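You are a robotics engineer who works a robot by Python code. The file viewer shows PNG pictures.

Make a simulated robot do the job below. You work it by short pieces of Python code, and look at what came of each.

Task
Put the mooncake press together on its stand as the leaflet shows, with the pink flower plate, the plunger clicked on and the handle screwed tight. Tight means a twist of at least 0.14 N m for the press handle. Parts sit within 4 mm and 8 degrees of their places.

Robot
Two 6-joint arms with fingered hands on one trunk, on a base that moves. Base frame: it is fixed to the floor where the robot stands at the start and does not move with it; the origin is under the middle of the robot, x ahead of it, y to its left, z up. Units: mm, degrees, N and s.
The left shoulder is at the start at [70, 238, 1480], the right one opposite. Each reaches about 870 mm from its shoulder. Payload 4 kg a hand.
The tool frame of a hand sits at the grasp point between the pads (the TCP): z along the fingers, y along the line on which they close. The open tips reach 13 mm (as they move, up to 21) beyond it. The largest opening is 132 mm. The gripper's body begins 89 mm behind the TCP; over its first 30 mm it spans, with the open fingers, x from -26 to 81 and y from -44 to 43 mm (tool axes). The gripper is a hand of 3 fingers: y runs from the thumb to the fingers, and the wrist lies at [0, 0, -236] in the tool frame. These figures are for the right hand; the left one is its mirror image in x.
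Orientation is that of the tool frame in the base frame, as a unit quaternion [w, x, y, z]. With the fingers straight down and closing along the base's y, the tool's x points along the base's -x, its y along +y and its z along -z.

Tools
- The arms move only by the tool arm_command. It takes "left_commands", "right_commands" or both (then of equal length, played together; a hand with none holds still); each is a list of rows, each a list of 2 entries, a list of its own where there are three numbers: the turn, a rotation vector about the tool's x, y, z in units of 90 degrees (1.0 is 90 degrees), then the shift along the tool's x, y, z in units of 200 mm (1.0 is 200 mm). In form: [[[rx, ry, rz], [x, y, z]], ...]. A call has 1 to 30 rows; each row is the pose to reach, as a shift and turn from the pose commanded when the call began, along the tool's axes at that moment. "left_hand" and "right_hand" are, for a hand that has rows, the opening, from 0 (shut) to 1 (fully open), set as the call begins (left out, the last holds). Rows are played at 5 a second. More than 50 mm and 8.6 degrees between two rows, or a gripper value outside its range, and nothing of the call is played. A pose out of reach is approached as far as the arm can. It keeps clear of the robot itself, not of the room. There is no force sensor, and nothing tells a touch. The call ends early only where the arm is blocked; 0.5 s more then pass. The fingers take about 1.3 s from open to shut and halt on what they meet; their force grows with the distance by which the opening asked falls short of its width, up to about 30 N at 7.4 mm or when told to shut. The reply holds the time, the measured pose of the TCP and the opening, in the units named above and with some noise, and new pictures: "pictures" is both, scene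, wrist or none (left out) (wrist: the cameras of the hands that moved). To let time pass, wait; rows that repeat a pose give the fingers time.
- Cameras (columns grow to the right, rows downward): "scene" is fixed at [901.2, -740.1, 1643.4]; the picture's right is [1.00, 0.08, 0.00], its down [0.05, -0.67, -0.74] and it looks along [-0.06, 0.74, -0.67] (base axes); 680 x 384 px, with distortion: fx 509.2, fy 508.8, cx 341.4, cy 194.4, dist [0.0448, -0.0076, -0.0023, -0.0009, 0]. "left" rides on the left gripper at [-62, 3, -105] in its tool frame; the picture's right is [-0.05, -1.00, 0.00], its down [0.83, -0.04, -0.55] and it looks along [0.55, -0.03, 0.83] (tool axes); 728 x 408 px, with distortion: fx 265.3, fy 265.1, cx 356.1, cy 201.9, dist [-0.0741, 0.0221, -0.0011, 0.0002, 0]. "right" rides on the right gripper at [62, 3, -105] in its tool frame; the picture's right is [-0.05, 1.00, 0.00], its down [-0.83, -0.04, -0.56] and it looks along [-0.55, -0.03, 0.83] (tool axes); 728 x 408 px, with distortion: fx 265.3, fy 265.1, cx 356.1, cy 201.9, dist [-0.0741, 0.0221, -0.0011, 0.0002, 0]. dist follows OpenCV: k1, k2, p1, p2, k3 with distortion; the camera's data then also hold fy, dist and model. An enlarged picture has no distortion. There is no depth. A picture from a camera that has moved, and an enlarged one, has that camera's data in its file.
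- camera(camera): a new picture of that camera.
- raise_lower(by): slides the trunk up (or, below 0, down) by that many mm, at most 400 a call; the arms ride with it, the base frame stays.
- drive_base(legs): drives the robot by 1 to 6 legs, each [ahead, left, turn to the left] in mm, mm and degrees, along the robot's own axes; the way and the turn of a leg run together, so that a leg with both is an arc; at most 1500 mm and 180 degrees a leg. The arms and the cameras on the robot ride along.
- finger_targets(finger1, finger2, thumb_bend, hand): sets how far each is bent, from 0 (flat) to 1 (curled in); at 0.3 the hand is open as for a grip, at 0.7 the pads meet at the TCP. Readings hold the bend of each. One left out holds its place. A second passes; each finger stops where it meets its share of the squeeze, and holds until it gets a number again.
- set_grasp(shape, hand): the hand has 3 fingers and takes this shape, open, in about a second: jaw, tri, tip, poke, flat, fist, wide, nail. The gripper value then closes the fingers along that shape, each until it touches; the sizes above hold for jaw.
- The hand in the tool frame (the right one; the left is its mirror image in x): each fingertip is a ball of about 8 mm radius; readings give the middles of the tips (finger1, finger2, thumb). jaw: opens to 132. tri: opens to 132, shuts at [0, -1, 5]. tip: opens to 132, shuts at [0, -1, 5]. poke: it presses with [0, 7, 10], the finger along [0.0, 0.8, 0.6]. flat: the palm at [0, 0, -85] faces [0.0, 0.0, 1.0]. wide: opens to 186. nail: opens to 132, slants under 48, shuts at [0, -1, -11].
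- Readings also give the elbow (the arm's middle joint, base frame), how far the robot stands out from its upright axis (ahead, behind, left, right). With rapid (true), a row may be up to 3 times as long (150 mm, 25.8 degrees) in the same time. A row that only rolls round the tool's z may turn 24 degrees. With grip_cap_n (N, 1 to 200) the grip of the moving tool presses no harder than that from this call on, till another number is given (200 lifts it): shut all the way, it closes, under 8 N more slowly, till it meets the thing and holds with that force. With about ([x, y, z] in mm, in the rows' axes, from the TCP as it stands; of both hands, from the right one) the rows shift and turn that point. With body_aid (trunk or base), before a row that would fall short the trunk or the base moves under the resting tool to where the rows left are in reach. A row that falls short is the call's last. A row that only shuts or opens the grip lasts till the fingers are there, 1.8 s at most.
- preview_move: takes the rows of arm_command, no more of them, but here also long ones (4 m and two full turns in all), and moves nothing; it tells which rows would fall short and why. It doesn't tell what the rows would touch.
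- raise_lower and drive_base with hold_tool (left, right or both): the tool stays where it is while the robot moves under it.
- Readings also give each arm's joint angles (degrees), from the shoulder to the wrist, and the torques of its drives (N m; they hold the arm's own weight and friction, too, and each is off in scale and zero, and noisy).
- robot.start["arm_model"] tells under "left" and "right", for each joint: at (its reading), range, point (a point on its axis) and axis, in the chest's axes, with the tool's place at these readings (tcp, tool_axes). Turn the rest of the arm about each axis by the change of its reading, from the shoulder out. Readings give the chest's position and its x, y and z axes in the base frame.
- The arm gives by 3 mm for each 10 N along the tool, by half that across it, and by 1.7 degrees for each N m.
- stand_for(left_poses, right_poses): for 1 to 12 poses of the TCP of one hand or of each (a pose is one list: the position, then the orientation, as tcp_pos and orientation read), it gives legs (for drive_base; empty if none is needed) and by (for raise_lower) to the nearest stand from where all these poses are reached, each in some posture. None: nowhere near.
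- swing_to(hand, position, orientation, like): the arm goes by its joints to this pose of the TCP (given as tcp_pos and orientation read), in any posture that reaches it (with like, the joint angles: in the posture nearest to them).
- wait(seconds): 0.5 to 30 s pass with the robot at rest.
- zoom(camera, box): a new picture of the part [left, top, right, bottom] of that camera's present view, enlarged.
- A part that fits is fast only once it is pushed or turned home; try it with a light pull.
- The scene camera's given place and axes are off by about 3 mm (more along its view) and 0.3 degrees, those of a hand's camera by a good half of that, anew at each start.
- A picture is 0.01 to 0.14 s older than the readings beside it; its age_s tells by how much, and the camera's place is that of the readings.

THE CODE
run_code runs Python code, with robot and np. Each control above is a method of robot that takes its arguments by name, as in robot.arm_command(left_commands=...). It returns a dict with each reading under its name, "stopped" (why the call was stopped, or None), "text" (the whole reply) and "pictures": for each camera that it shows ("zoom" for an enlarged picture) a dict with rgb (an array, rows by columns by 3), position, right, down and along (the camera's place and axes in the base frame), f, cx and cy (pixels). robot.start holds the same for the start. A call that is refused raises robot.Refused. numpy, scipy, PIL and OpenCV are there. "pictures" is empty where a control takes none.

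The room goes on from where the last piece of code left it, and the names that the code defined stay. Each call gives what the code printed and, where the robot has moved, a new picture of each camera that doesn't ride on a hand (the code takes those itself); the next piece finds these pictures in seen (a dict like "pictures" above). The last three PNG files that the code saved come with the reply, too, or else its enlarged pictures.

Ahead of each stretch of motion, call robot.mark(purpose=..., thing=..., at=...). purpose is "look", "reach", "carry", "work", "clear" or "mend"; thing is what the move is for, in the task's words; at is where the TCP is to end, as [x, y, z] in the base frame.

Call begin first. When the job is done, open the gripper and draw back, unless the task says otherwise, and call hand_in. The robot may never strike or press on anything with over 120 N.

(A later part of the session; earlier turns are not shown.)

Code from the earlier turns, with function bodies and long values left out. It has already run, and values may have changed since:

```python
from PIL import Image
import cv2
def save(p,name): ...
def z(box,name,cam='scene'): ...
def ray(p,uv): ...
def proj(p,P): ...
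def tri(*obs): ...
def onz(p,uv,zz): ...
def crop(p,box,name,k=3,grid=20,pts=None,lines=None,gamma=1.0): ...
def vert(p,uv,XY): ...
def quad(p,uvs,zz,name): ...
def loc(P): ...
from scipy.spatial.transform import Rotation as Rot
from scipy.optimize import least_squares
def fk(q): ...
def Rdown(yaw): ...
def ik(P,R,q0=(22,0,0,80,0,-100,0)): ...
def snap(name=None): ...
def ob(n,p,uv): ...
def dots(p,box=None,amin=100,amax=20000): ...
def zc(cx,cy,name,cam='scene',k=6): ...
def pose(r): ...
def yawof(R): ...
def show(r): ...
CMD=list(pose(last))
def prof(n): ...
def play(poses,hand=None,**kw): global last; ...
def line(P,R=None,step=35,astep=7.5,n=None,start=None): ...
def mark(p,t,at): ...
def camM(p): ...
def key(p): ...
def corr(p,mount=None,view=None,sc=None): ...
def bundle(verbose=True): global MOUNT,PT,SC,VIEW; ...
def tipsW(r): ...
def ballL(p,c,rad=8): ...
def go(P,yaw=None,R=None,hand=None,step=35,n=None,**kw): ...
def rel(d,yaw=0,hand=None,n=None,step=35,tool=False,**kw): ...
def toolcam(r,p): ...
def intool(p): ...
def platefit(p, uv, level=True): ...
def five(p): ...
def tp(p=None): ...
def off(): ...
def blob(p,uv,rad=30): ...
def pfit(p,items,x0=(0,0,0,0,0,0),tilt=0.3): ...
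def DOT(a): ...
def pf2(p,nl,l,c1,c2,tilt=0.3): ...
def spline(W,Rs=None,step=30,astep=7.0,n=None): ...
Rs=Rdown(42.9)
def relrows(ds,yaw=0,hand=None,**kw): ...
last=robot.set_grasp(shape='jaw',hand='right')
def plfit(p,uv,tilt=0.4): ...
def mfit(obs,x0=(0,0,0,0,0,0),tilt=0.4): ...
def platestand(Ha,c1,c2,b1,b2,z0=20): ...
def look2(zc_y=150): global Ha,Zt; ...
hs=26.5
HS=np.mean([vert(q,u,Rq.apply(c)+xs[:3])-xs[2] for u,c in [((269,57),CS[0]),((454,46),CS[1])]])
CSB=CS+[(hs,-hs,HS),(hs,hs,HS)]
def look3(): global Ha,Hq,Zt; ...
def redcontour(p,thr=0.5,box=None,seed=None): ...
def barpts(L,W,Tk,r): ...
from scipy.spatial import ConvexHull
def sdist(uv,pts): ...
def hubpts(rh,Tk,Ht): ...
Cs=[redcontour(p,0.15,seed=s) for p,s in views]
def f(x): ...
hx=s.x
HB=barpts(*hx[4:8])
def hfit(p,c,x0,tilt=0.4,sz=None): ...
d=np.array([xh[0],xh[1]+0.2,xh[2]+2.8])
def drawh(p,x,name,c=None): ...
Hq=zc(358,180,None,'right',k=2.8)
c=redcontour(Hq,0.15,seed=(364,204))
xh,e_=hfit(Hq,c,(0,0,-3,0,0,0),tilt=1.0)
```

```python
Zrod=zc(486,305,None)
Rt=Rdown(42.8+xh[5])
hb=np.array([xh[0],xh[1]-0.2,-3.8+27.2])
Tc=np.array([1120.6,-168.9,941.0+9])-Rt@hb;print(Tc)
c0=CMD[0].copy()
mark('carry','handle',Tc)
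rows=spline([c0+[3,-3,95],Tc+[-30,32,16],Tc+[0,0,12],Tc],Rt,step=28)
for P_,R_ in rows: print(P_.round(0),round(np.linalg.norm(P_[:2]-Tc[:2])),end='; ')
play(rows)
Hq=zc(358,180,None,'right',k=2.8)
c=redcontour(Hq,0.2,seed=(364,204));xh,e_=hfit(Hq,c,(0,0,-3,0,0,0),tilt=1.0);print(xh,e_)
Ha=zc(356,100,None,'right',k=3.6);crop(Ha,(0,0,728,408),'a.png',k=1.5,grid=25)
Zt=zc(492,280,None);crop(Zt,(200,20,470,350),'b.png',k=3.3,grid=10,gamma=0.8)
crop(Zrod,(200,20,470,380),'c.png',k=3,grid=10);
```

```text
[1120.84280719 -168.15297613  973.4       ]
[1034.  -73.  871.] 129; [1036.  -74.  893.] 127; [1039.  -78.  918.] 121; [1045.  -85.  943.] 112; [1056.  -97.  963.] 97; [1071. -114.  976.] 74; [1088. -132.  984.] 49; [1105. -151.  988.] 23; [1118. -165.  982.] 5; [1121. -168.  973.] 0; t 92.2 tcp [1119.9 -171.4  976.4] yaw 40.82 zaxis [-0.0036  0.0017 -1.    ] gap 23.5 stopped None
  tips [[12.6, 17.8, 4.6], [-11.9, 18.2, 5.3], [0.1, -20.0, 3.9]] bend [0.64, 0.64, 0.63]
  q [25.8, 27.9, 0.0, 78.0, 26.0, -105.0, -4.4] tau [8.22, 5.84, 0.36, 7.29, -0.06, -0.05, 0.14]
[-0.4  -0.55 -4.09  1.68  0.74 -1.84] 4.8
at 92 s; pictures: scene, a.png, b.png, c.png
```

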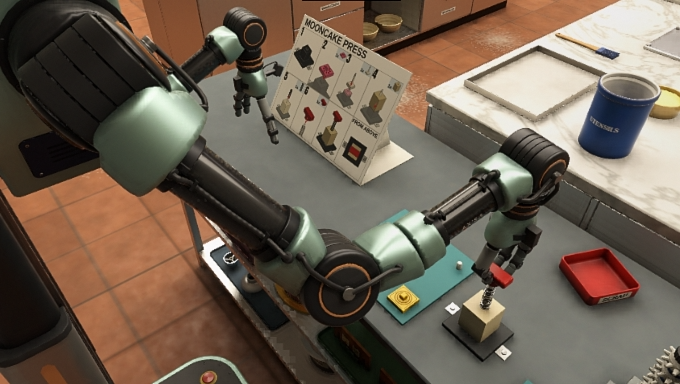

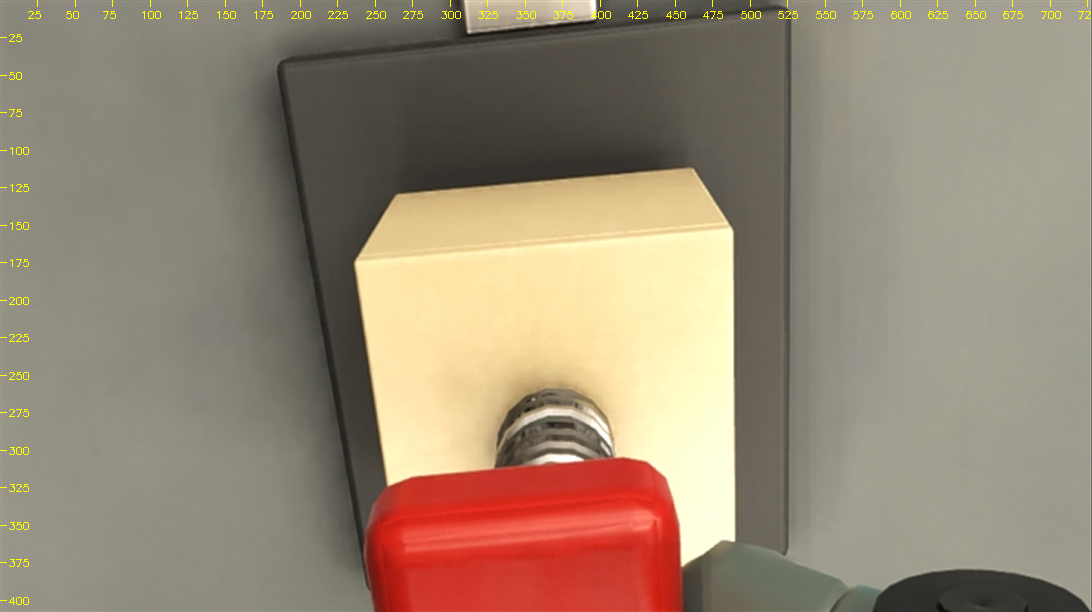

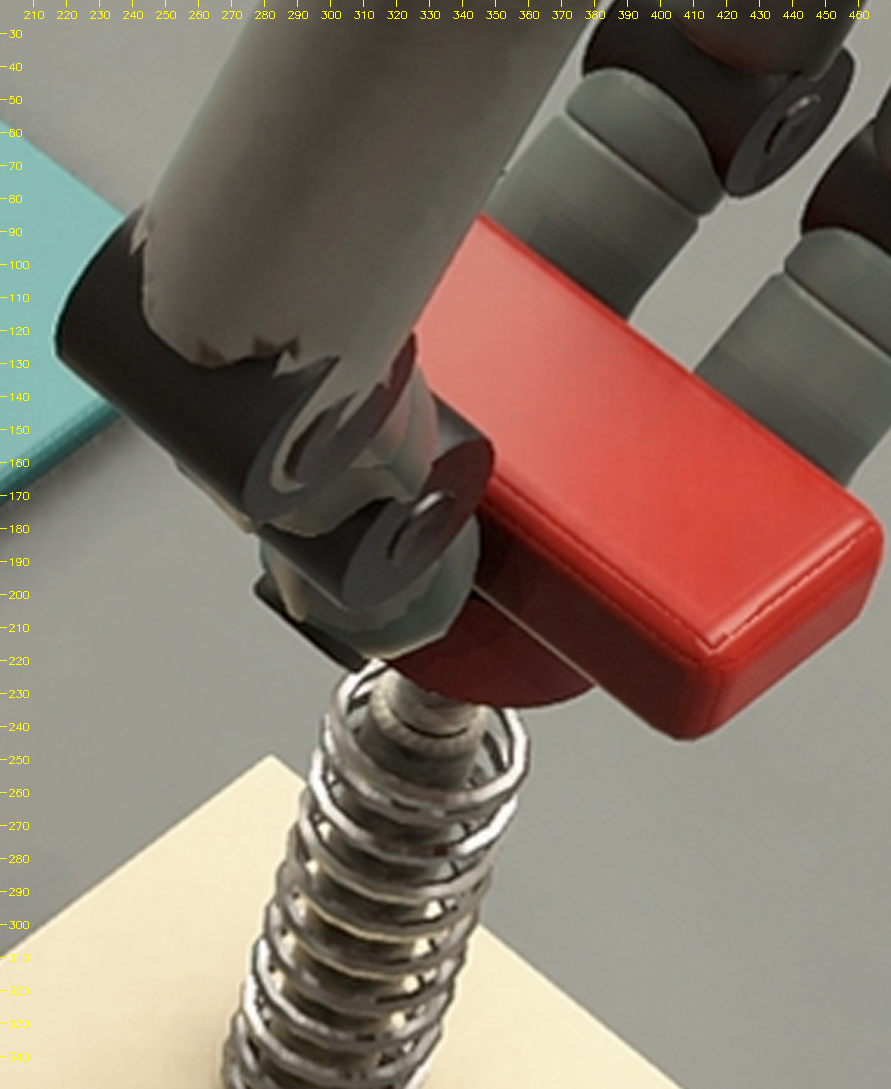

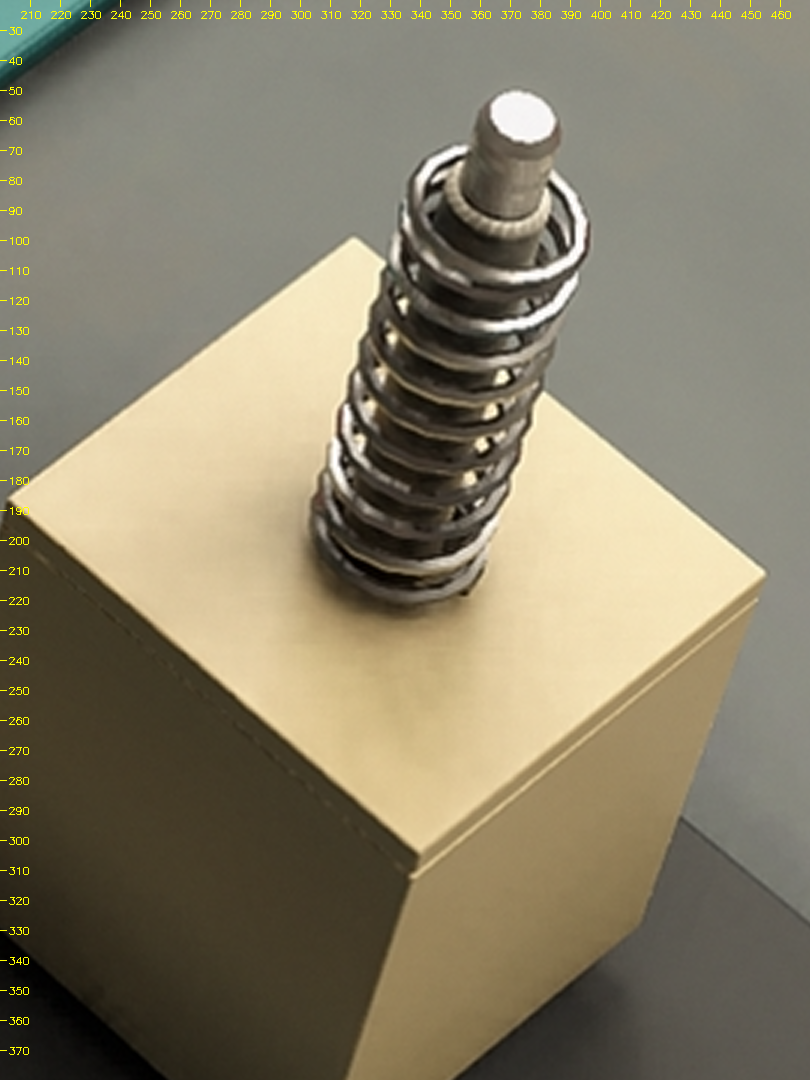

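```python
def sleevefit(Ha,uv,z0=100,tilt=0.3):
    return pfit(Ha,[(m,u,1) for m,u in zip([CSB[0],CSB[1],CSB[4],CSB[5]],uv)],x0=(0,0,z0,0,0,0),tilt=tilt)
xs2,e_=sleevefit(Ha,[(236,174),(489,153),(264,129),(462,111.5)]);print('sleeve',xs2,e_)
P,R=tp();print('by height',P[2]-873.8,'down',R.T@[0,0,-1])
qs=corr(Zrod);zs_=873.3
Sq=np.array([onz(qs,u,zs_) for u in [(202.5,186),(340,305),(455.5,211),(317.5,98.5)]]);sc=Sq.mean(0)
rt=onz(qs,(374,59),zs_+67.3);print('rod-sleeve',Rs.T@(rt-sc),'shoulder',vert(qs,(366,85),rt)-rt[2])
# handle in the scene picture
qs=corr(Zt);cc=redcontour(Zt,0.2,seed=(380,170))
cc=np.array([u for u in cc if u[0]>385 and not (u[1]<165)]+[(360,96.5),(380,111),(400,126),(430,148.5)])
for dz in (xs2[2]+4.0,):
    def g(x): return sdist(proj(qs,HB@Rdown(x[2]).T+[x[0],x[1],zs_+dz]),cc)
    s=least_squares(g,[1120,-170,43],loss='soft_l1');print('handle-rod',Rs.T@(np.r_[s.x[:2],zs_+dz]-rt),s.x[2],np.abs(s.fun).max())
hc=np.array([(316,221),(330,229),(345,233),(360,234),(372,231.5),(379,228)])
def g(x): return sdist(proj(qs,hubpts(x[2],14,27.2)@Rs.T+[x[0],x[1],zs_+dz]),hc)
s2=least_squares(g,[1120,-170,12]);print('hub-rod',Rs.T@(np.r_[s2.x[:2],zs_+dz-27.2]-rt),s2.x[2],np.abs(s2.fun).max())
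crop(qs,(200,20,470,350),'b.png',k=3.3,grid=10,gamma=0.8,pts=[rt],lines=[(hubpts(hx[8],14,27.2)@Rs.T+np.r_[s.x[:2],zs_+dz])[48:]]);
```

```text
sleeve [ 1.77  0.91 99.02 -0.04 -0.08 -1.52] 0.4
by height 100.5680153881408 down [-0.00235765  0.00059847  0.99999704]
rod-sleeve [ -0.16678956   0.28396073 -67.3       ] shoulder -12.003241032730102
handle-rod [ -2.33756775  -1.7719587  -35.72      ] 43.51009943347041 0.8673933329160377
hub-rod [-1.60986956 -1.63365408 -8.52      ] 13.335461534807528 0.23373133337088348
at 92 s; pictures: b.png
```

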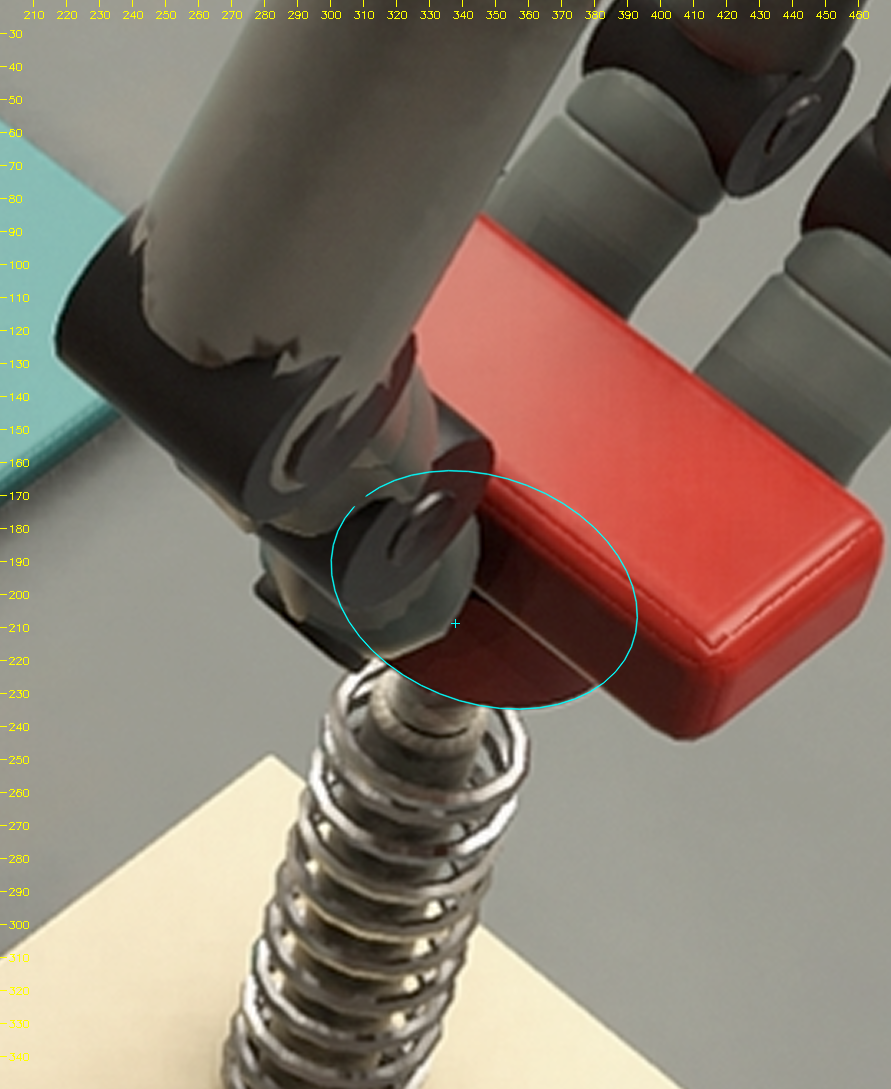

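```python
ROD=rt.copy()
HUBC=hc
def scene_handle(Zt,zt,seedbox=None,x0=(1120,-170,43)):
    pass
mark('carry','handle',tp()[0]+CMD[1]@[1.8,1.7,6.5])
relrows([[1.8,1.7,2.5],[1.8,1.7,5],[1.8,1.7,6.5]],yaw=-0.3)
def look4():
    global Hq,Ha,Zt,xh
    Hq=zc(358,180,None,'right',k=2.8)
    Ha=zc(356,100,None,'right',k=3.6);crop(Ha,(0,0,728,408),'a.png',k=1.5,grid=25)
    Zt=zc(492,280,None);crop(Zt,(200,20,490,350),'b.png',k=3.3,grid=10,gamma=0.8)
look4()
```

```text
t 93.1 tcp [1120.5 -167.5  968. ] yaw 40.20 zaxis [-0.0036  0.0017 -1.    ] gap 23.5 stopped None
  tips [[12.6, 17.8, 4.6], [-11.9, 18.2, 5.3], [0.1, -20.0, 3.9]] bend [0.64, 0.64, 0.63]
  q [26.0, 27.0, 0.0, 76.8, 25.1, -104.1, -4.3] tau [8.71, 5.99, 0.01, 6.78, 0.13, -0.14, 0.02]
at 93 s; pictures: scene, a.png, b.png
```

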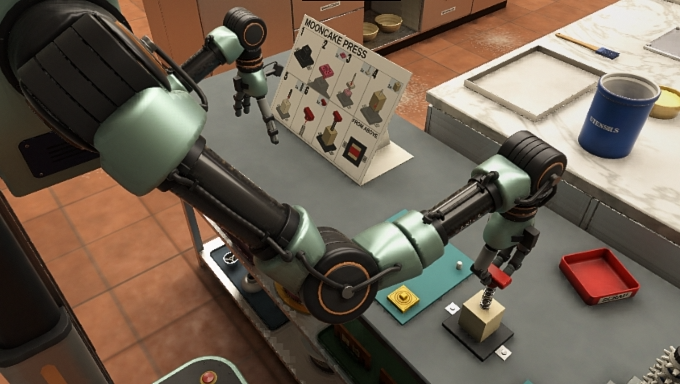

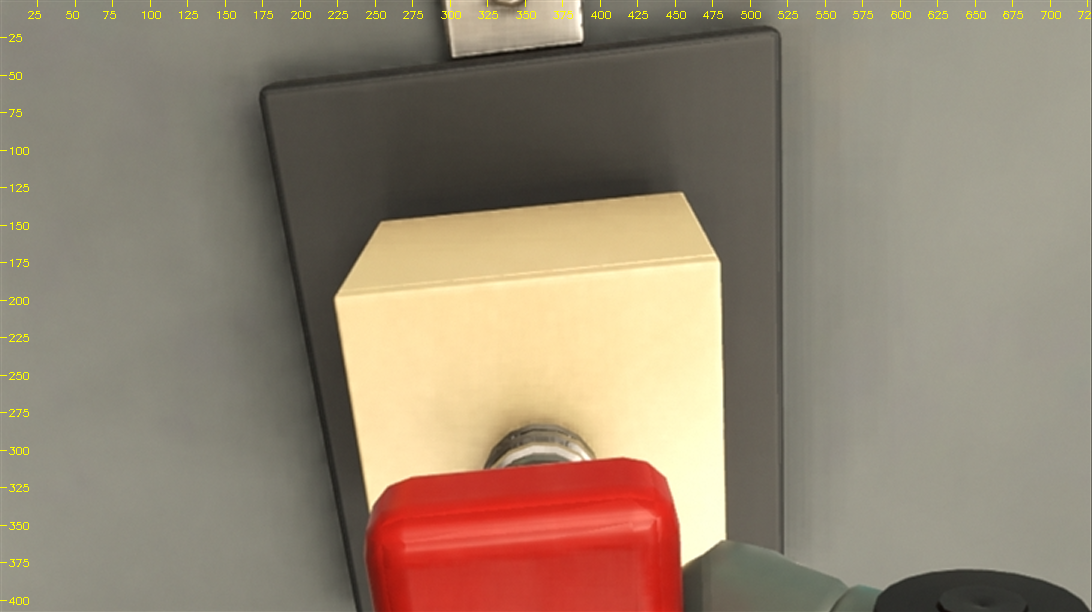

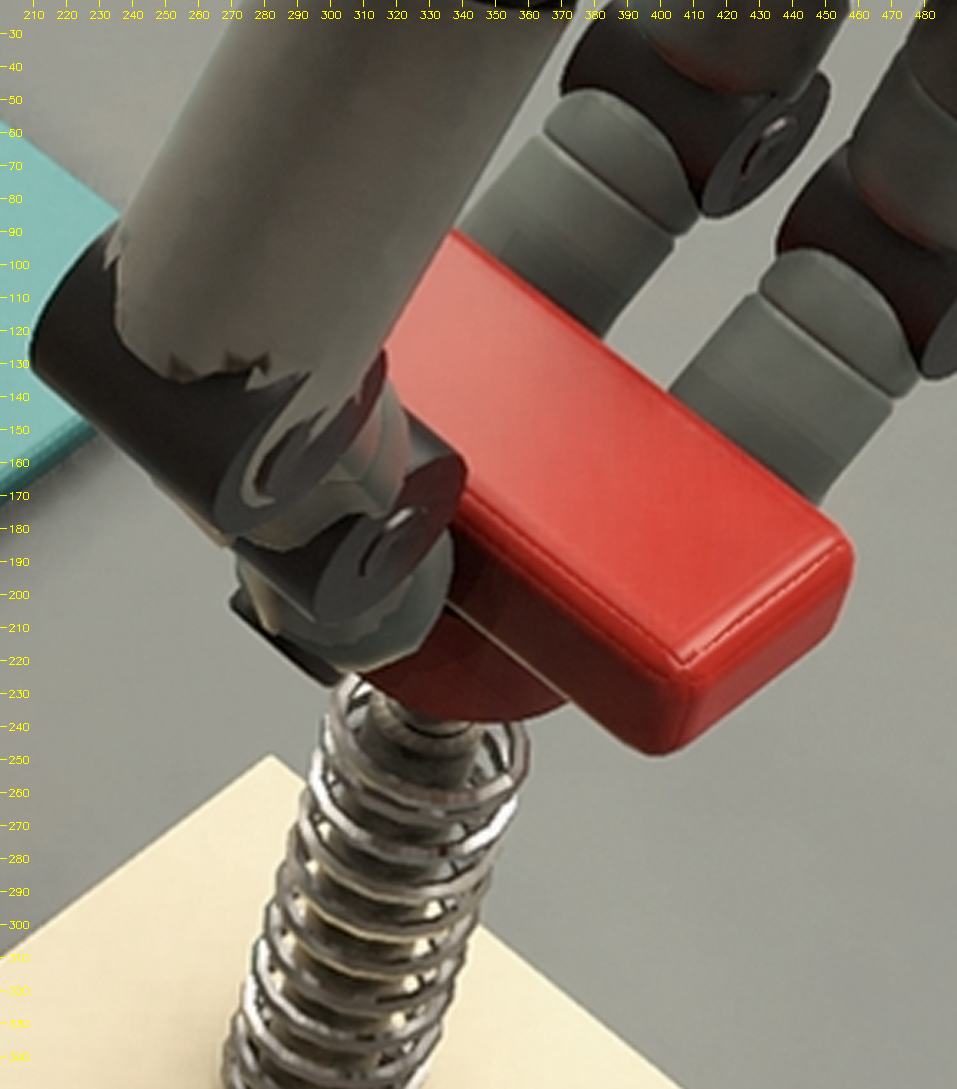

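```python
xs2,e_=sleevefit(Ha,[(222.5,197.5),(480,174),(253.5,147.5),(455,127.5)]);print('sleeve',xs2,e_)
qs=corr(Zt)
def hubfit(Zt,hc,dz,r=13.0):
    qs=corr(Zt)
    def g(x): return sdist(proj(qs,hubpts(r,14,27.2)@Rs.T+[x[0],x[1],zs_+dz]),np.array(hc,float))
    s2=least_squares(g,[1120,-170]);return (Rs.T@(np.r_[s2.x[:2],zs_+dz-27.2]-ROD)).round(2),np.abs(s2.fun).max().round(1)
def barfit(Zt,cc,dz,yaw=43):
    qs=corr(Zt)
    def g(x): return sdist(proj(qs,HB@Rdown(x[2]).T+[x[0],x[1],zs_+dz]),cc)
    s=least_squares(g,[1120,-170,yaw],loss='soft_l1');return (Rs.T@(np.r_[s.x[:2],zs_+dz-27.2]-ROD)).round(2),s.x[2].round(1),np.abs(s.fun).max().round(1)
cc=redcontour(Zt,0.2,seed=(380,170));cc=np.array([u for u in cc if u[0]>378 and u[1]>172]+[(350,98.5),(370,113.5),(390,128.5),(420,151.5)])
print(barfit(Zt,cc,xs2[2]+4),hubfit(Zt,[(308,225),(322,233.5),(338,238),(352,238.8),(364,236),(371,232.5)],xs2[2]+4))
```

```text
sleeve [-1.2  -1.32 92.35 -0.04 -0.15 -2.06] 0.5
(array([ 0.48,  0.68, -1.85]), np.float64(42.5), np.float64(0.7)) (array([ 0.91,  0.22, -1.85]), np.float64(0.2))
at 93 s; pictures: none, as the robot has not moved
```

```python
mark('carry','handle',tp()[0]+CMD[1]@[-0.6,-0.3,6])
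relrows([[-0.6,-0.3,1],[-0.6,-0.3,3],[-0.6,-0.3,5],[-0.6,-0.3,6.5]])
look4()
```

```text
t 94.2 tcp [1119.9 -168.2  961.7] yaw 40.20 zaxis [-0.0036  0.0017 -1.    ] gap 22.9 stopped None
  tips [[12.6, 18.4, 4.7], [-11.9, 18.2, 5.3], [0.1, -20.0, 3.9]] bend [0.64, 0.64, 0.63]
  q [25.6, 26.8, 0.0, 76.1, 24.9, -103.1, -4.5] tau [8.57, 5.54, 0.32, 6.88, 0.04, -0.16, -0.02]
at 94 s; pictures: scene, a.png, b.png
```

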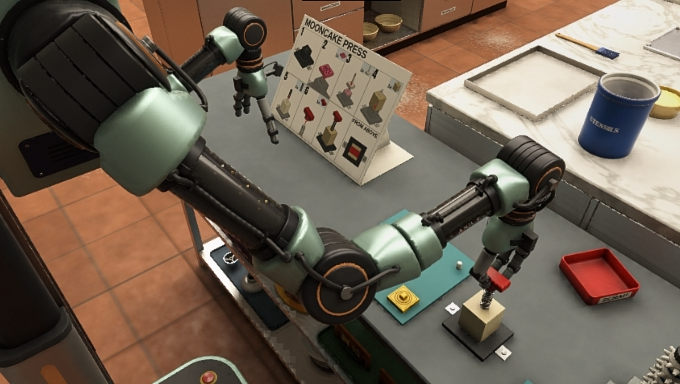

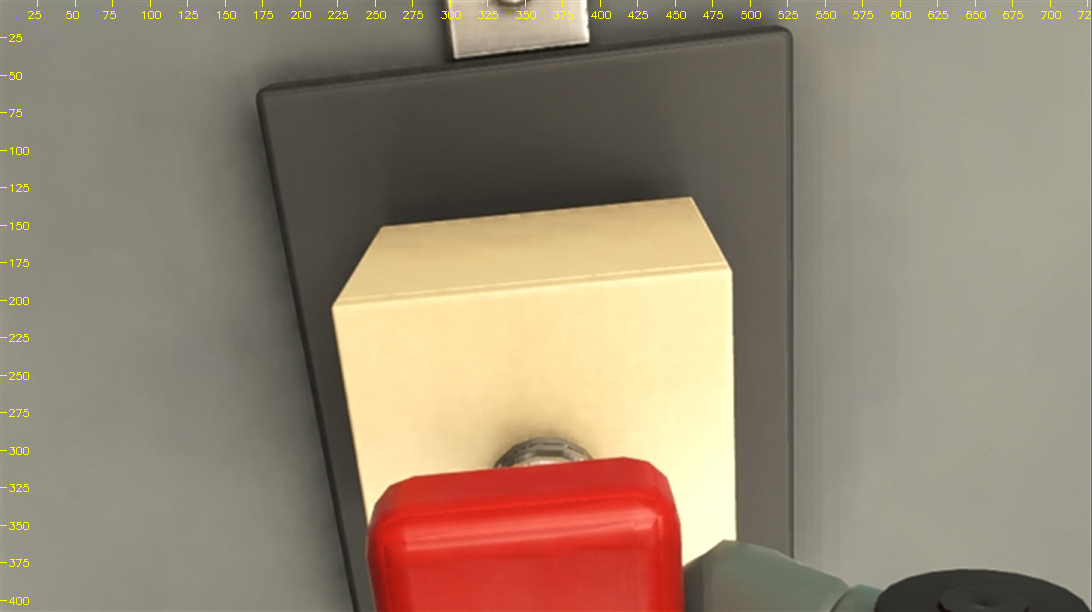

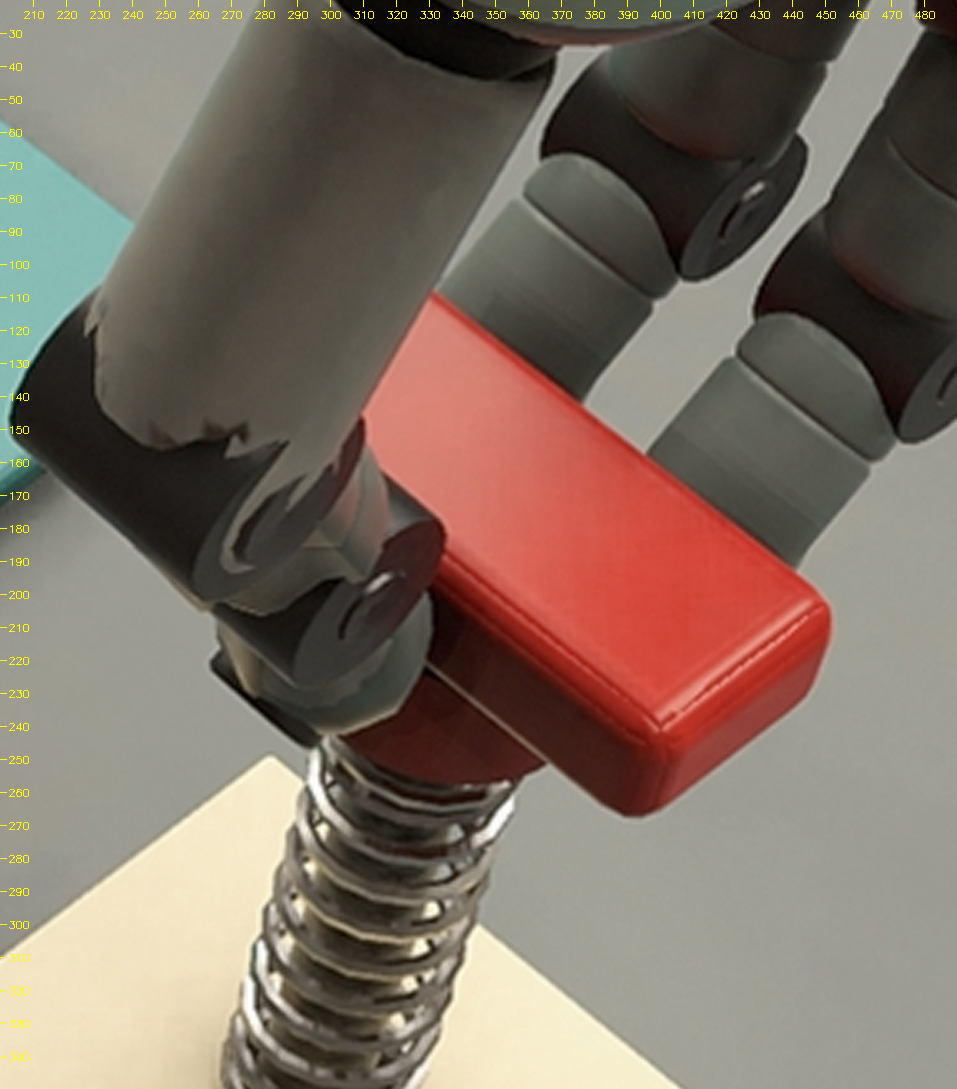

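```python
xs2,e_=sleevefit(Ha,[(220.5,204.5),(488,180),(254.5,150.5),(461,131)]);print('sleeve',xs2,e_,'rod in hub by',67.3+23.2-xs2[2], 'cmd',CMD[0])
mark('carry','handle',tp()[0]+[0,0,-3])
relrows([[0,0,1.5],[0,0,3],[0,0,4]])
look4()
```

```text
sleeve [-0.92 -0.62 84.6  -0.22 -0.11 -2.02] 0.7 rod in hub by 5.900000000000006 cmd [1121.1236732  -166.33195132  960.4       ]
t 95.0 tcp [1119.4 -168.3  959.9] yaw 40.20 zaxis [-0.0028  0.0035 -1.    ] gap 23.3 stopped None
  tips [[12.6, 18.4, 4.7], [-10.8, 18.0, 5.1], [0.2, -20.9, 3.4]] bend [0.64, 0.64, 0.63]
  q [25.8, 26.5, 0.0, 75.4, 24.5, -102.5, -4.7] tau [7.68, 4.75, 0.0, 5.4, 0.37, 0.33, -0.01]
at 95 s; pictures: scene, a.png, b.png
```

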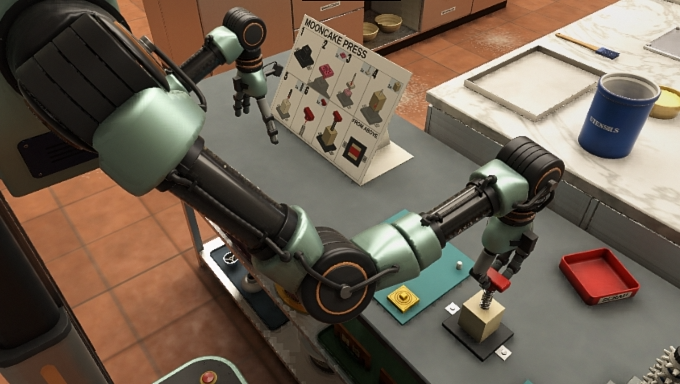

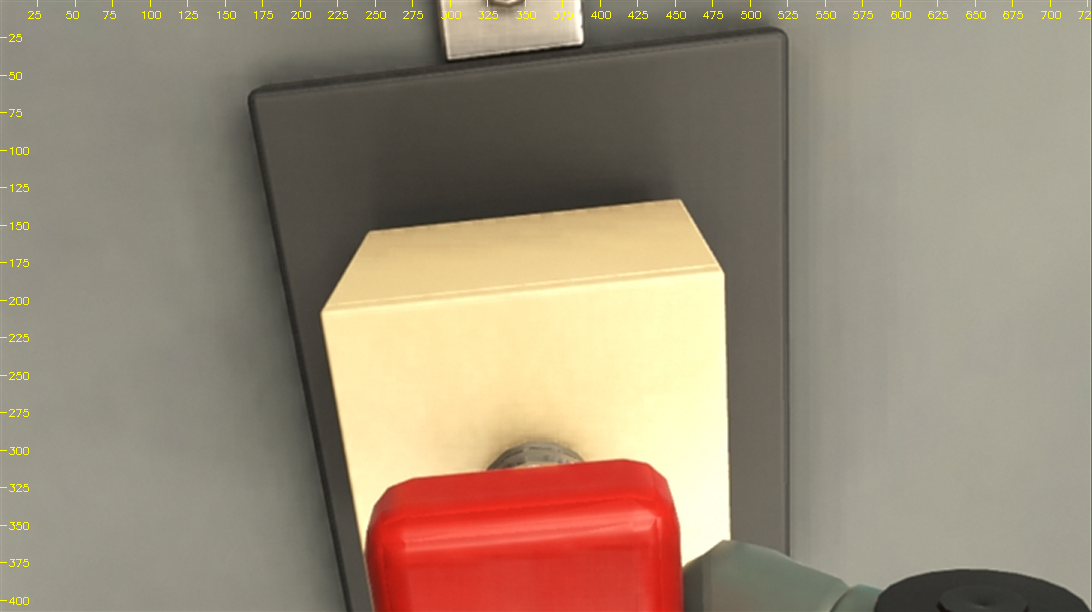

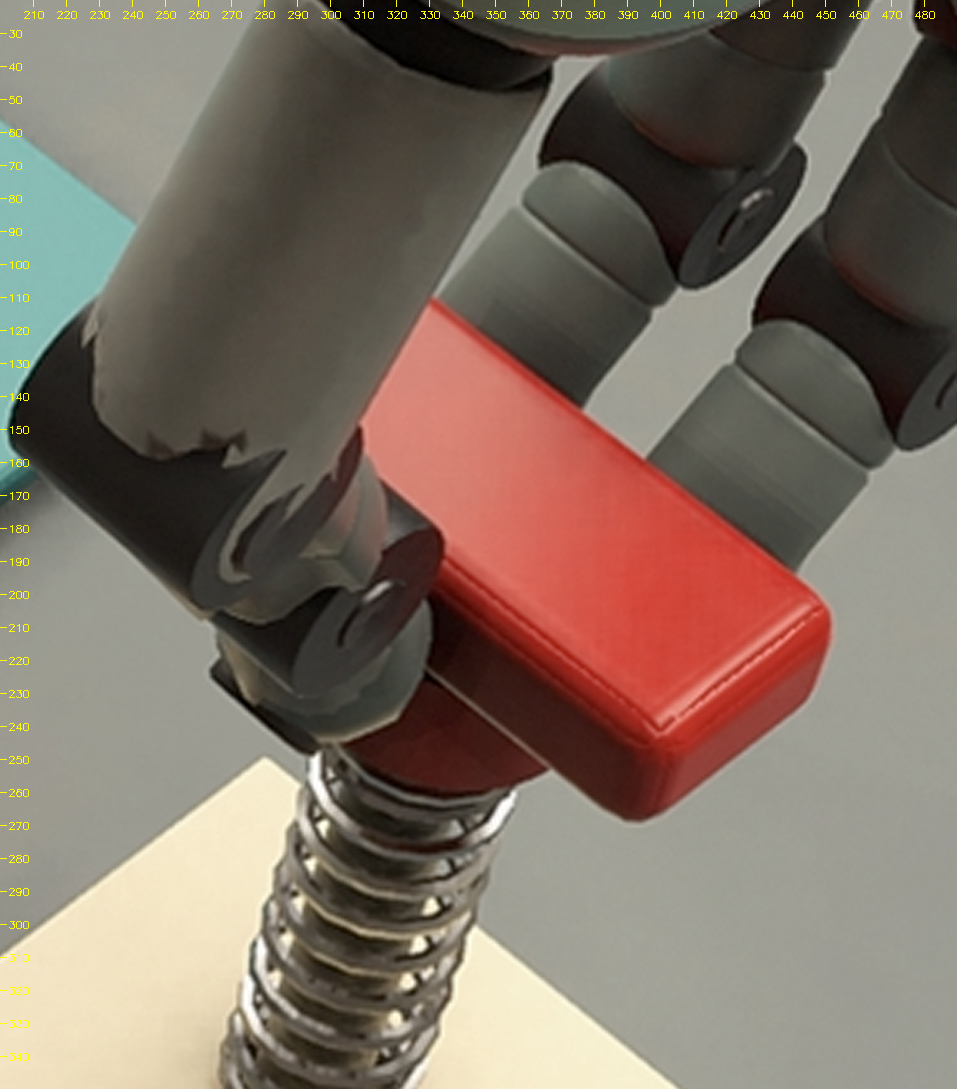

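```python
xs2,e_=sleevefit(Ha,[(213.5,208),(482.5,181.5),(246,154),(454,132.5)]);print('sleeve',xs2,e_)
cc=redcontour(Zt,0.2,seed=(380,190));cc=np.array([u for u in cc if u[0]>372 and u[1]>193]+[(345,120.5),(370,139.5),(390,154.5),(420,177.5)])
print(barfit(Zt,cc,xs2[2]+4.2))
Z_start=Zt
HAX=np.array([-0.4,-0.6,0])
def turn(deg,dz=0,step=15,shift=(0,0,0),hand=None,ax=None,**kw):
    ax=HAX if ax is None else ax
    P0,R0=CMD;C=P0+R0@ax
    n=1
    while np.diff(np.r_[0,prof(n)]).max()*abs(deg)>step: n+=1
    rows=[]
    for s in prof(n):
        R=Rot.from_euler('z',-deg*s,degrees=True).as_matrix()@R0
        rows.append((C-R@ax+np.array([0,0,-dz*s])+s*np.array(shift),R))
    r=play(rows,hand=hand,**kw)
    print('  ',[l for l in r['text'].split('\n') if 'allow' in l]);return r
mark('work','handle',tp()[0])
turn(90,dz=0.5,step=14)
def look5():
    global Hq,Ha,Zt,xh,c
    Hq=zc(358,150,None,'right',k=2.0)
    crop(Hq,(0,0,728,408),'a.png',k=1.5,grid=25)
    Zt=zc(492,286,None,k=5);crop(Zt,(160,20,490,380),'b.png',k=3,grid=10,gamma=0.8)
look5()
```

```text
sleeve [-1.   -1.76 82.9   0.25 -0.2  -2.35] 0.8
(array([0.47, 0.81, 7.4 ]), np.float64(42.9), np.float64(0.7))
t 97.0 tcp [1119.5 -169.   959.3] yaw -50.01 zaxis [ 0.0026 -0.0012 -1.    ] gap 23.3 stopped None
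  tips [[12.6, 18.4, 4.7], [-12.0, 18.8, 4.9], [0.2, -20.9, 3.4]] bend [0.64, 0.64, 0.63]
  q [25.6, 26.6, 0.0, 75.7, 24.4, -102.5, 85.6] tau [7.45, 5.32, 0.28, 6.56, 0.55, 0.04, 0.13]
   ["right joints allow a turn about the tool's z of: [80.0, -250.0]"]
at 97 s; pictures: scene, a.png, b.png
```

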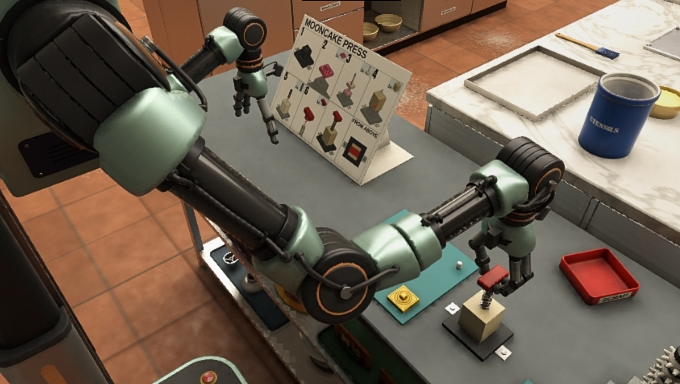

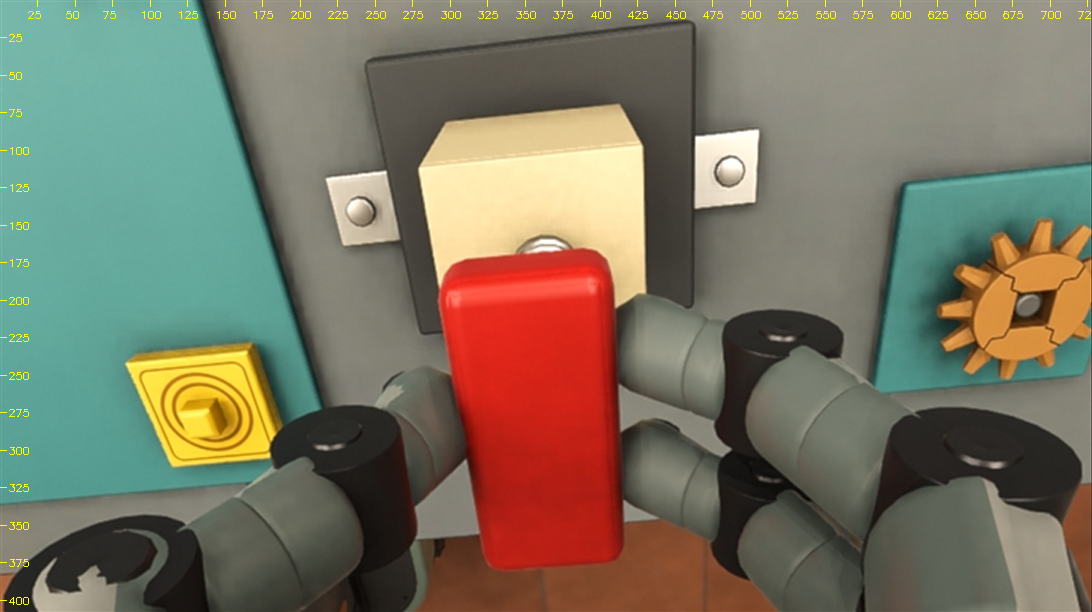

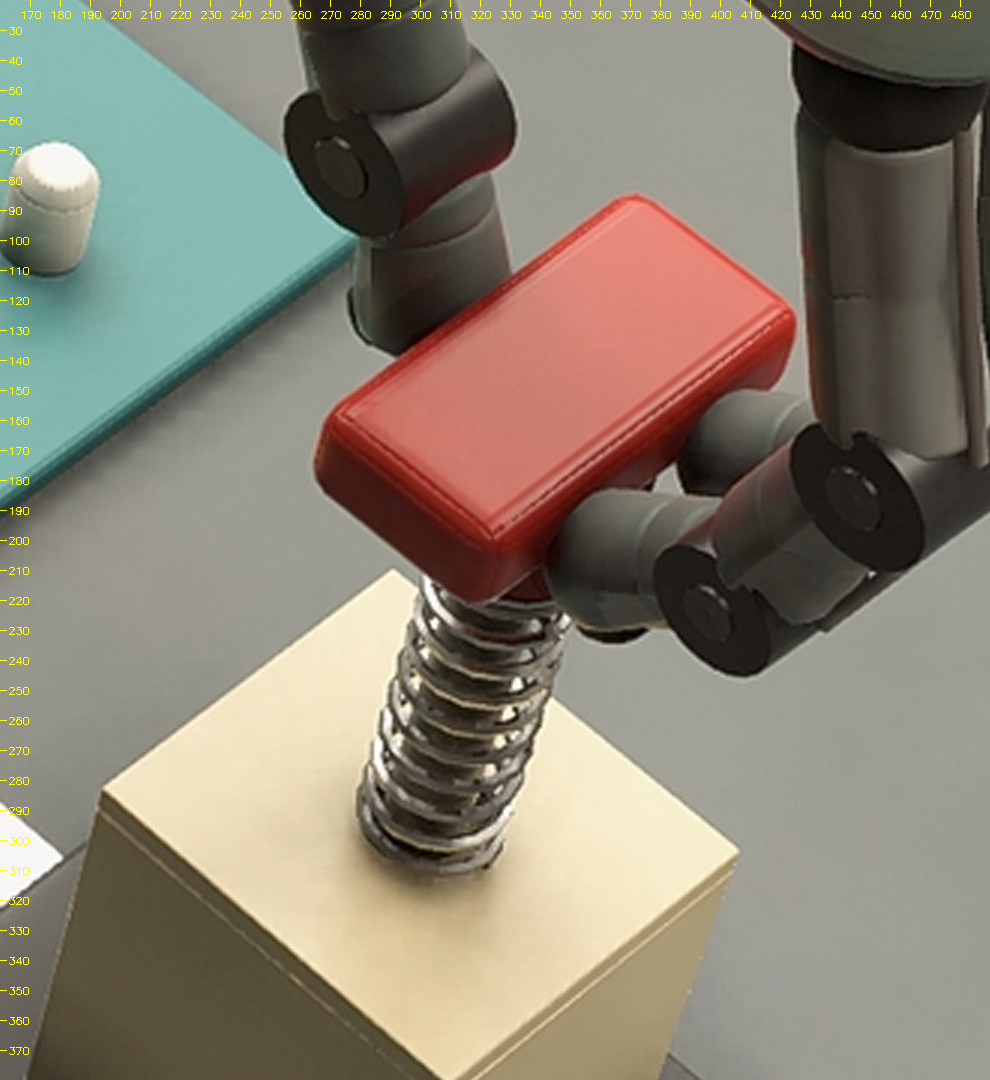

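```python
from scipy.ndimage import map_coordinates, gaussian_filter
def edgefit(p,segs,x0,tilt=0.5,name=None,tilt0=(0,0)):
    q=intool(p);im=p['rgb'].astype(float);g=gaussian_filter(im[...,1],0.8)
    red=cv2.dilate((((im[...,0]-im[...,1])/(im[...,0]+im[...,1]+20))>0.25).astype(np.uint8),np.ones((13,13),np.uint8))
    x=np.array(x0,float);Hh,Ww=g.shape
    for w in (12,6,3):
        R=Rot.from_rotvec(np.radians(x[3:]));X=[];U=[];N=[]
        for A,B,inside in segs:
            for t in np.linspace(0.08,0.92,30):
                Pm=np.array(A)*(1-t)+np.array(B)*t
                u=proj(q,R.apply(np.array([Pm,Pm+(np.array(B)-A)*0.01,inside]))+x[:3]);d=u[1]-u[0];n=np.array([-d[1],d[0]])/np.linalg.norm(d)
                if n@(u[2]-u[0])<0:n=-n
                if not(14<u[0][0]<Ww-14 and 14<u[0][1]<Hh-14) or red[int(u[0][1]),int(u[0][0])]:continue
                s=np.arange(-w,w+.01,.25);v=map_coordinates(g,[u[0][1]+s*n[1],u[0][0]+s*n[0]],order=1);dv=np.gradient(gaussian_filter(v,1));i=dv.argmax()
                if dv[i]<2.5 or i in(0,len(s)-1):continue
                j=slice(max(i-4,0),i+5);sm=(s[j]*dv[j].clip(0)).sum()/dv[j].clip(0).sum()
                X.append(Pm);U.append(u[0]+sm*n);N.append(n)
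        X,U,N=map(np.array,(X,U,N))
        f=lambda x:np.r_[((proj(q,Rot.from_rotvec(np.radians(x[3:])).apply(X)+x[:3])-U)*N).sum(1)/1.0,(x[3:5]-tilt0)/tilt]
        s_=least_squares(f,x,loss='cauchy',f_scale=0.7);x=s_.x
    if name:
        o=p['rgb'].copy()
        for u in U: cv2.circle(o,(int(round(u[0])),int(round(u[1]))),1,(0,0,255),-1)
        Image.fromarray(o).save(name)
    return x.round(2),len(X),np.median(np.abs(s_.fun)).round(2)
cen=(0,0,0);mid=(hs,0,30)
SEG=[((hs,-hs,0.3),(-hs,-hs,0.3),cen),((hs,hs,0.3),(-hs,hs,0.3),cen),((hs,-hs,0),(hs,-hs,HS),mid),((hs,hs,0),(hs,hs,HS),mid),((hs,-hs,HS),(hs,hs,HS),mid)]
Ha0=Ha
print('start',edgefit(Ha0,SEG,xs2))
Ha=zc(356,100,None,'right',k=3.6)
x0,_=sleevefit(Hq,[(278.5,111),(428,97),(297,81),(412.5,69)]);print(x0)
print('now',edgefit(Ha,SEG,x0,name='a.png'))
Hq3=zc(358,180,None,'right',k=2.8)
def handlefit(p,seed=(364,204),x0=(-0.4,-0.5,-4,0,0,-2),name=None):
    c=redcontour(p,0.3,seed=seed);x,e_=hfit(p,c,x0,tilt=1.0)
    if name: drawh(p,x,name,c)
    return x,e_
print('handle',handlefit(Hq3,name='b.png'))
```

```text
start (array([-1.01, -1.64, 82.46,  0.53, -0.13, -2.5 ]), 129, np.float64(0.16))
[-1.18 -1.01 83.08 -0.   -0.08 -2.25]
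now (array([-1.32, -0.8 , 82.02, -0.06,  0.06, -2.5 ]), 126, np.float64(0.15))
handle (array([-0.75, -0.67, -3.71, -0.02, -0.42, -2.52]), np.float64(0.6))
at 97 s; pictures: a.png, b.png
```

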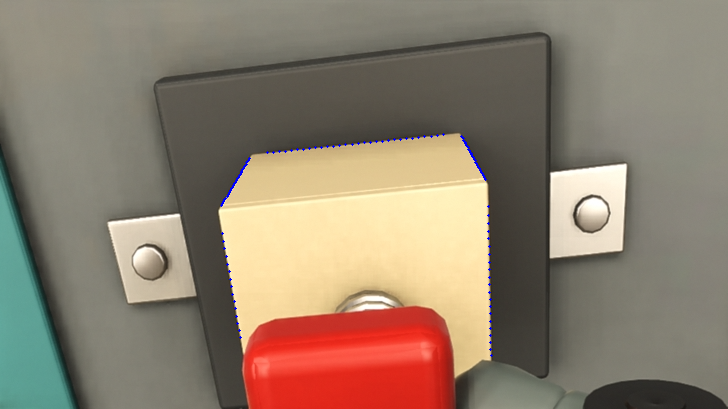

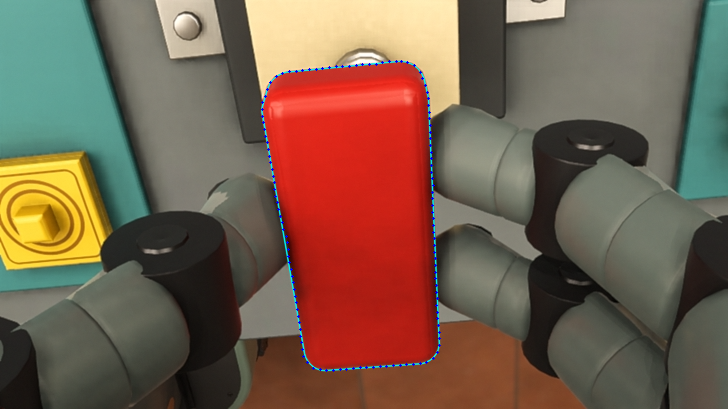

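```python
LOG=[(0,82.46+3.9),(90,82.02+3.71)];TOT=90
mark('work','handle',tp()[0])
turn(75,dz=0.4,step=14);TOT+=75
def stand_yaw_in_tool():
    a=yawof(tp()[1])-42.6
    return (a+45)%90-45
def meas(z0=81.5):
    global Ha,Hq3,Zt
    Ha=zc(356,100,None,'right',k=3.0);Hq3=zc(358,180,None,'right',k=2.8)
    a=stand_yaw_in_tool()
    segs=[((hs,-hs,0.3),(-hs,-hs,0.3),cen),((hs,hs,0.3),(-hs,hs,0.3),cen),((hs,-hs,HS),(hs,hs,HS),mid),((-hs,hs,0.3),(-hs,-hs,0.3),cen)]
    if abs(a)<25: segs+=[((hs,-hs,0),(hs,-hs,HS),mid),((hs,hs,0),(hs,hs,HS),mid)]
    xs_,n,e_=edgefit(Ha,segs,[-1,-1,z0,0,0,a],name='a.png')
    xh_,e2=handlefit(Hq3)
    print('sleeve',xs_,n,e_,'handle',xh_,e2,'height',round(xs_[2]-xh_[2],2),'total',TOT)
    Zt=zc(492,286,None,k=5);crop(Zt,(160,20,490,380),'b.png',k=2.5,grid=10,gamma=0.8)
    return xs_,xh_
xs_,xh_=meas()
```

```text
t 99.0 tcp [1119.1 -169.4  958.5] yaw -124.91 zaxis [-0.0006 -0.0019 -1.    ] gap 23.3 stopped None
  tips [[12.6, 18.4, 4.7], [-12.0, 18.8, 4.9], [0.2, -20.9, 3.4]] bend [0.64, 0.64, 0.63]
  q [25.5, 26.7, 0.0, 75.8, 24.5, -102.7, 160.7] tau [6.97, 4.66, 0.3, 6.03, 0.31, -0.35, 0.08]
   ["right joints allow a turn about the tool's z of: [10.0, -330.0]"]
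sleeve [-0.49 -0.73 81.83  0.17  0.51 12.81] 138 0.07 handle [-1.12 -0.92 -2.46 -0.24 -0.41 -2.55] 0.5 height 84.29 total 165
at 99 s; pictures: scene, a.png, b.png
```

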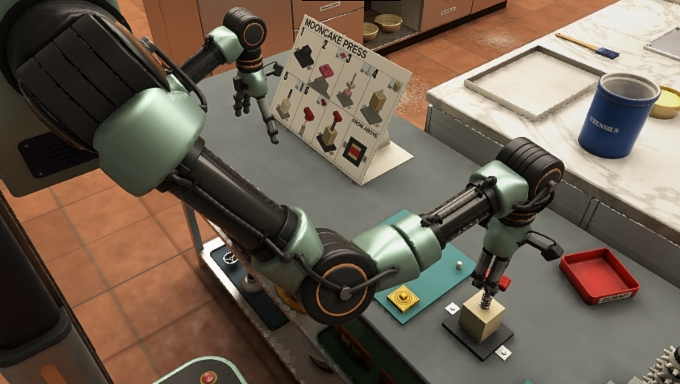

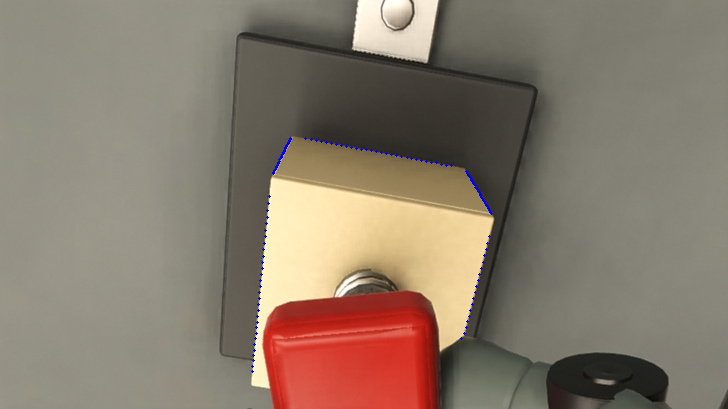

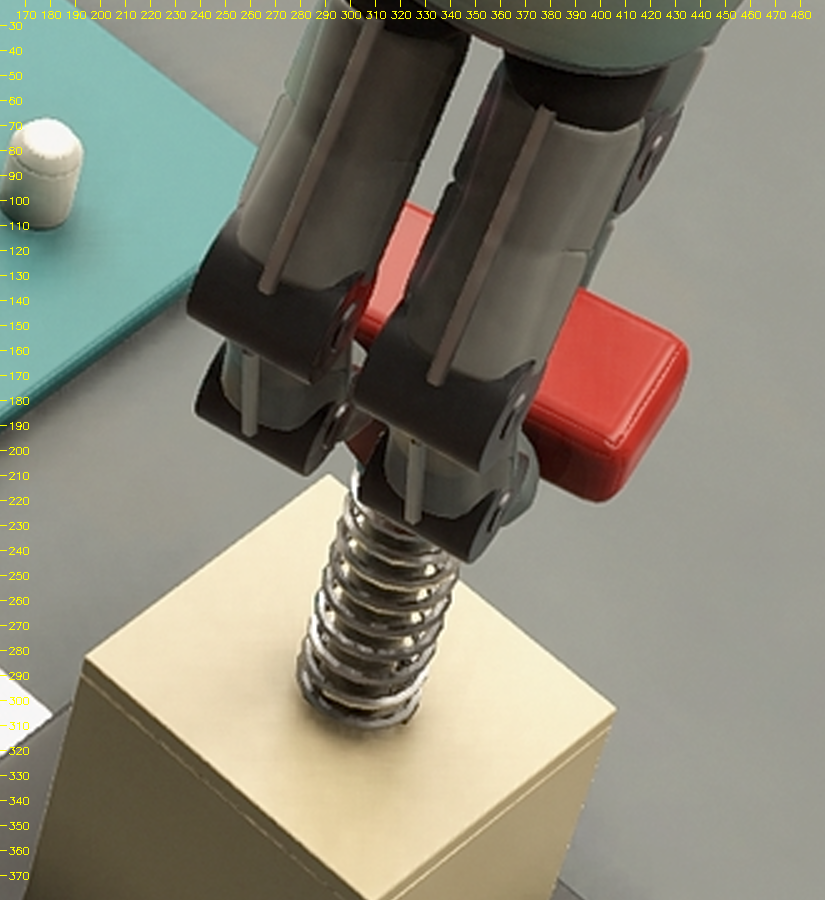

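```python
mark('work','handle',tp()[0]+[0,0,1])
play([(CMD[0]+[0,0,2.0],CMD[1])],hand=74/132)
if last['right_finger_gap']<68: play([tuple(CMD)])
Z1=zc(492,286,'c.png',k=5)
turn(-180,step=22,ax=np.zeros(3))
xs_,xh_=meas()
save(Hq3,'c.png')
```

```text
t 99.6 tcp [1119.3 -168.7  958.6] yaw -124.91 zaxis [-0.0025 -0.0013 -1.    ] gap 26.7 stopped None
  tips [[11.4, 19.4, 4.8], [-12.1, 21.9, 5.4], [-0.5, -22.2, 3.7]] bend [0.63, 0.62, 0.62]
  q [25.7, 26.5, 0.0, 75.7, 24.4, -102.8, 160.6] tau [8.01, 4.48, 0.26, 6.41, 0.17, 0.13, -0.01]
t 100.3 tcp [1119.3 -168.4  958.1] yaw -124.80 zaxis [-0.0019  0.0006 -1.    ] gap 72.5 stopped None
  tips [[12.4, 45.2, 4.5], [-12.1, 44.5, 5.2], [-0.7, -46.0, 3.8]] bend [0.48, 0.48, 0.48]
  q [25.6, 26.5, 0.0, 75.7, 24.4, -102.7, 160.6] tau [8.76, 6.04, 0.47, 6.63, -0.03, -0.18, 0.08]
t 102.8 tcp [1118.4 -169.1  959.3] yaw 55.45 zaxis [-0.0031 -0.0032 -1.    ] gap 73.5 stopped None
  tips [[12.4, 45.2, 4.5], [-12.1, 44.5, 5.2], [0.4, -46.6, 4.5]] bend [0.48, 0.48, 0.48]
  q [25.5, 26.6, 0.0, 75.9, 24.5, -102.8, -19.7] tau [8.89, 5.38, 0.83, 7.37, 0.04, -0.15, 0.07]
   ["right joints allow a turn about the tool's z of: [190.0, -150.0]"]
sleeve [-0.55  0.46 82.01 -0.24  0.1  13.  ] 148 0.14 handle [-0.98  0.41 -3.17  0.03 -0.28 -2.21] 0.2 height 85.18 total 165
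at 103 s; pictures: scene, a.png, b.png, c.png
```

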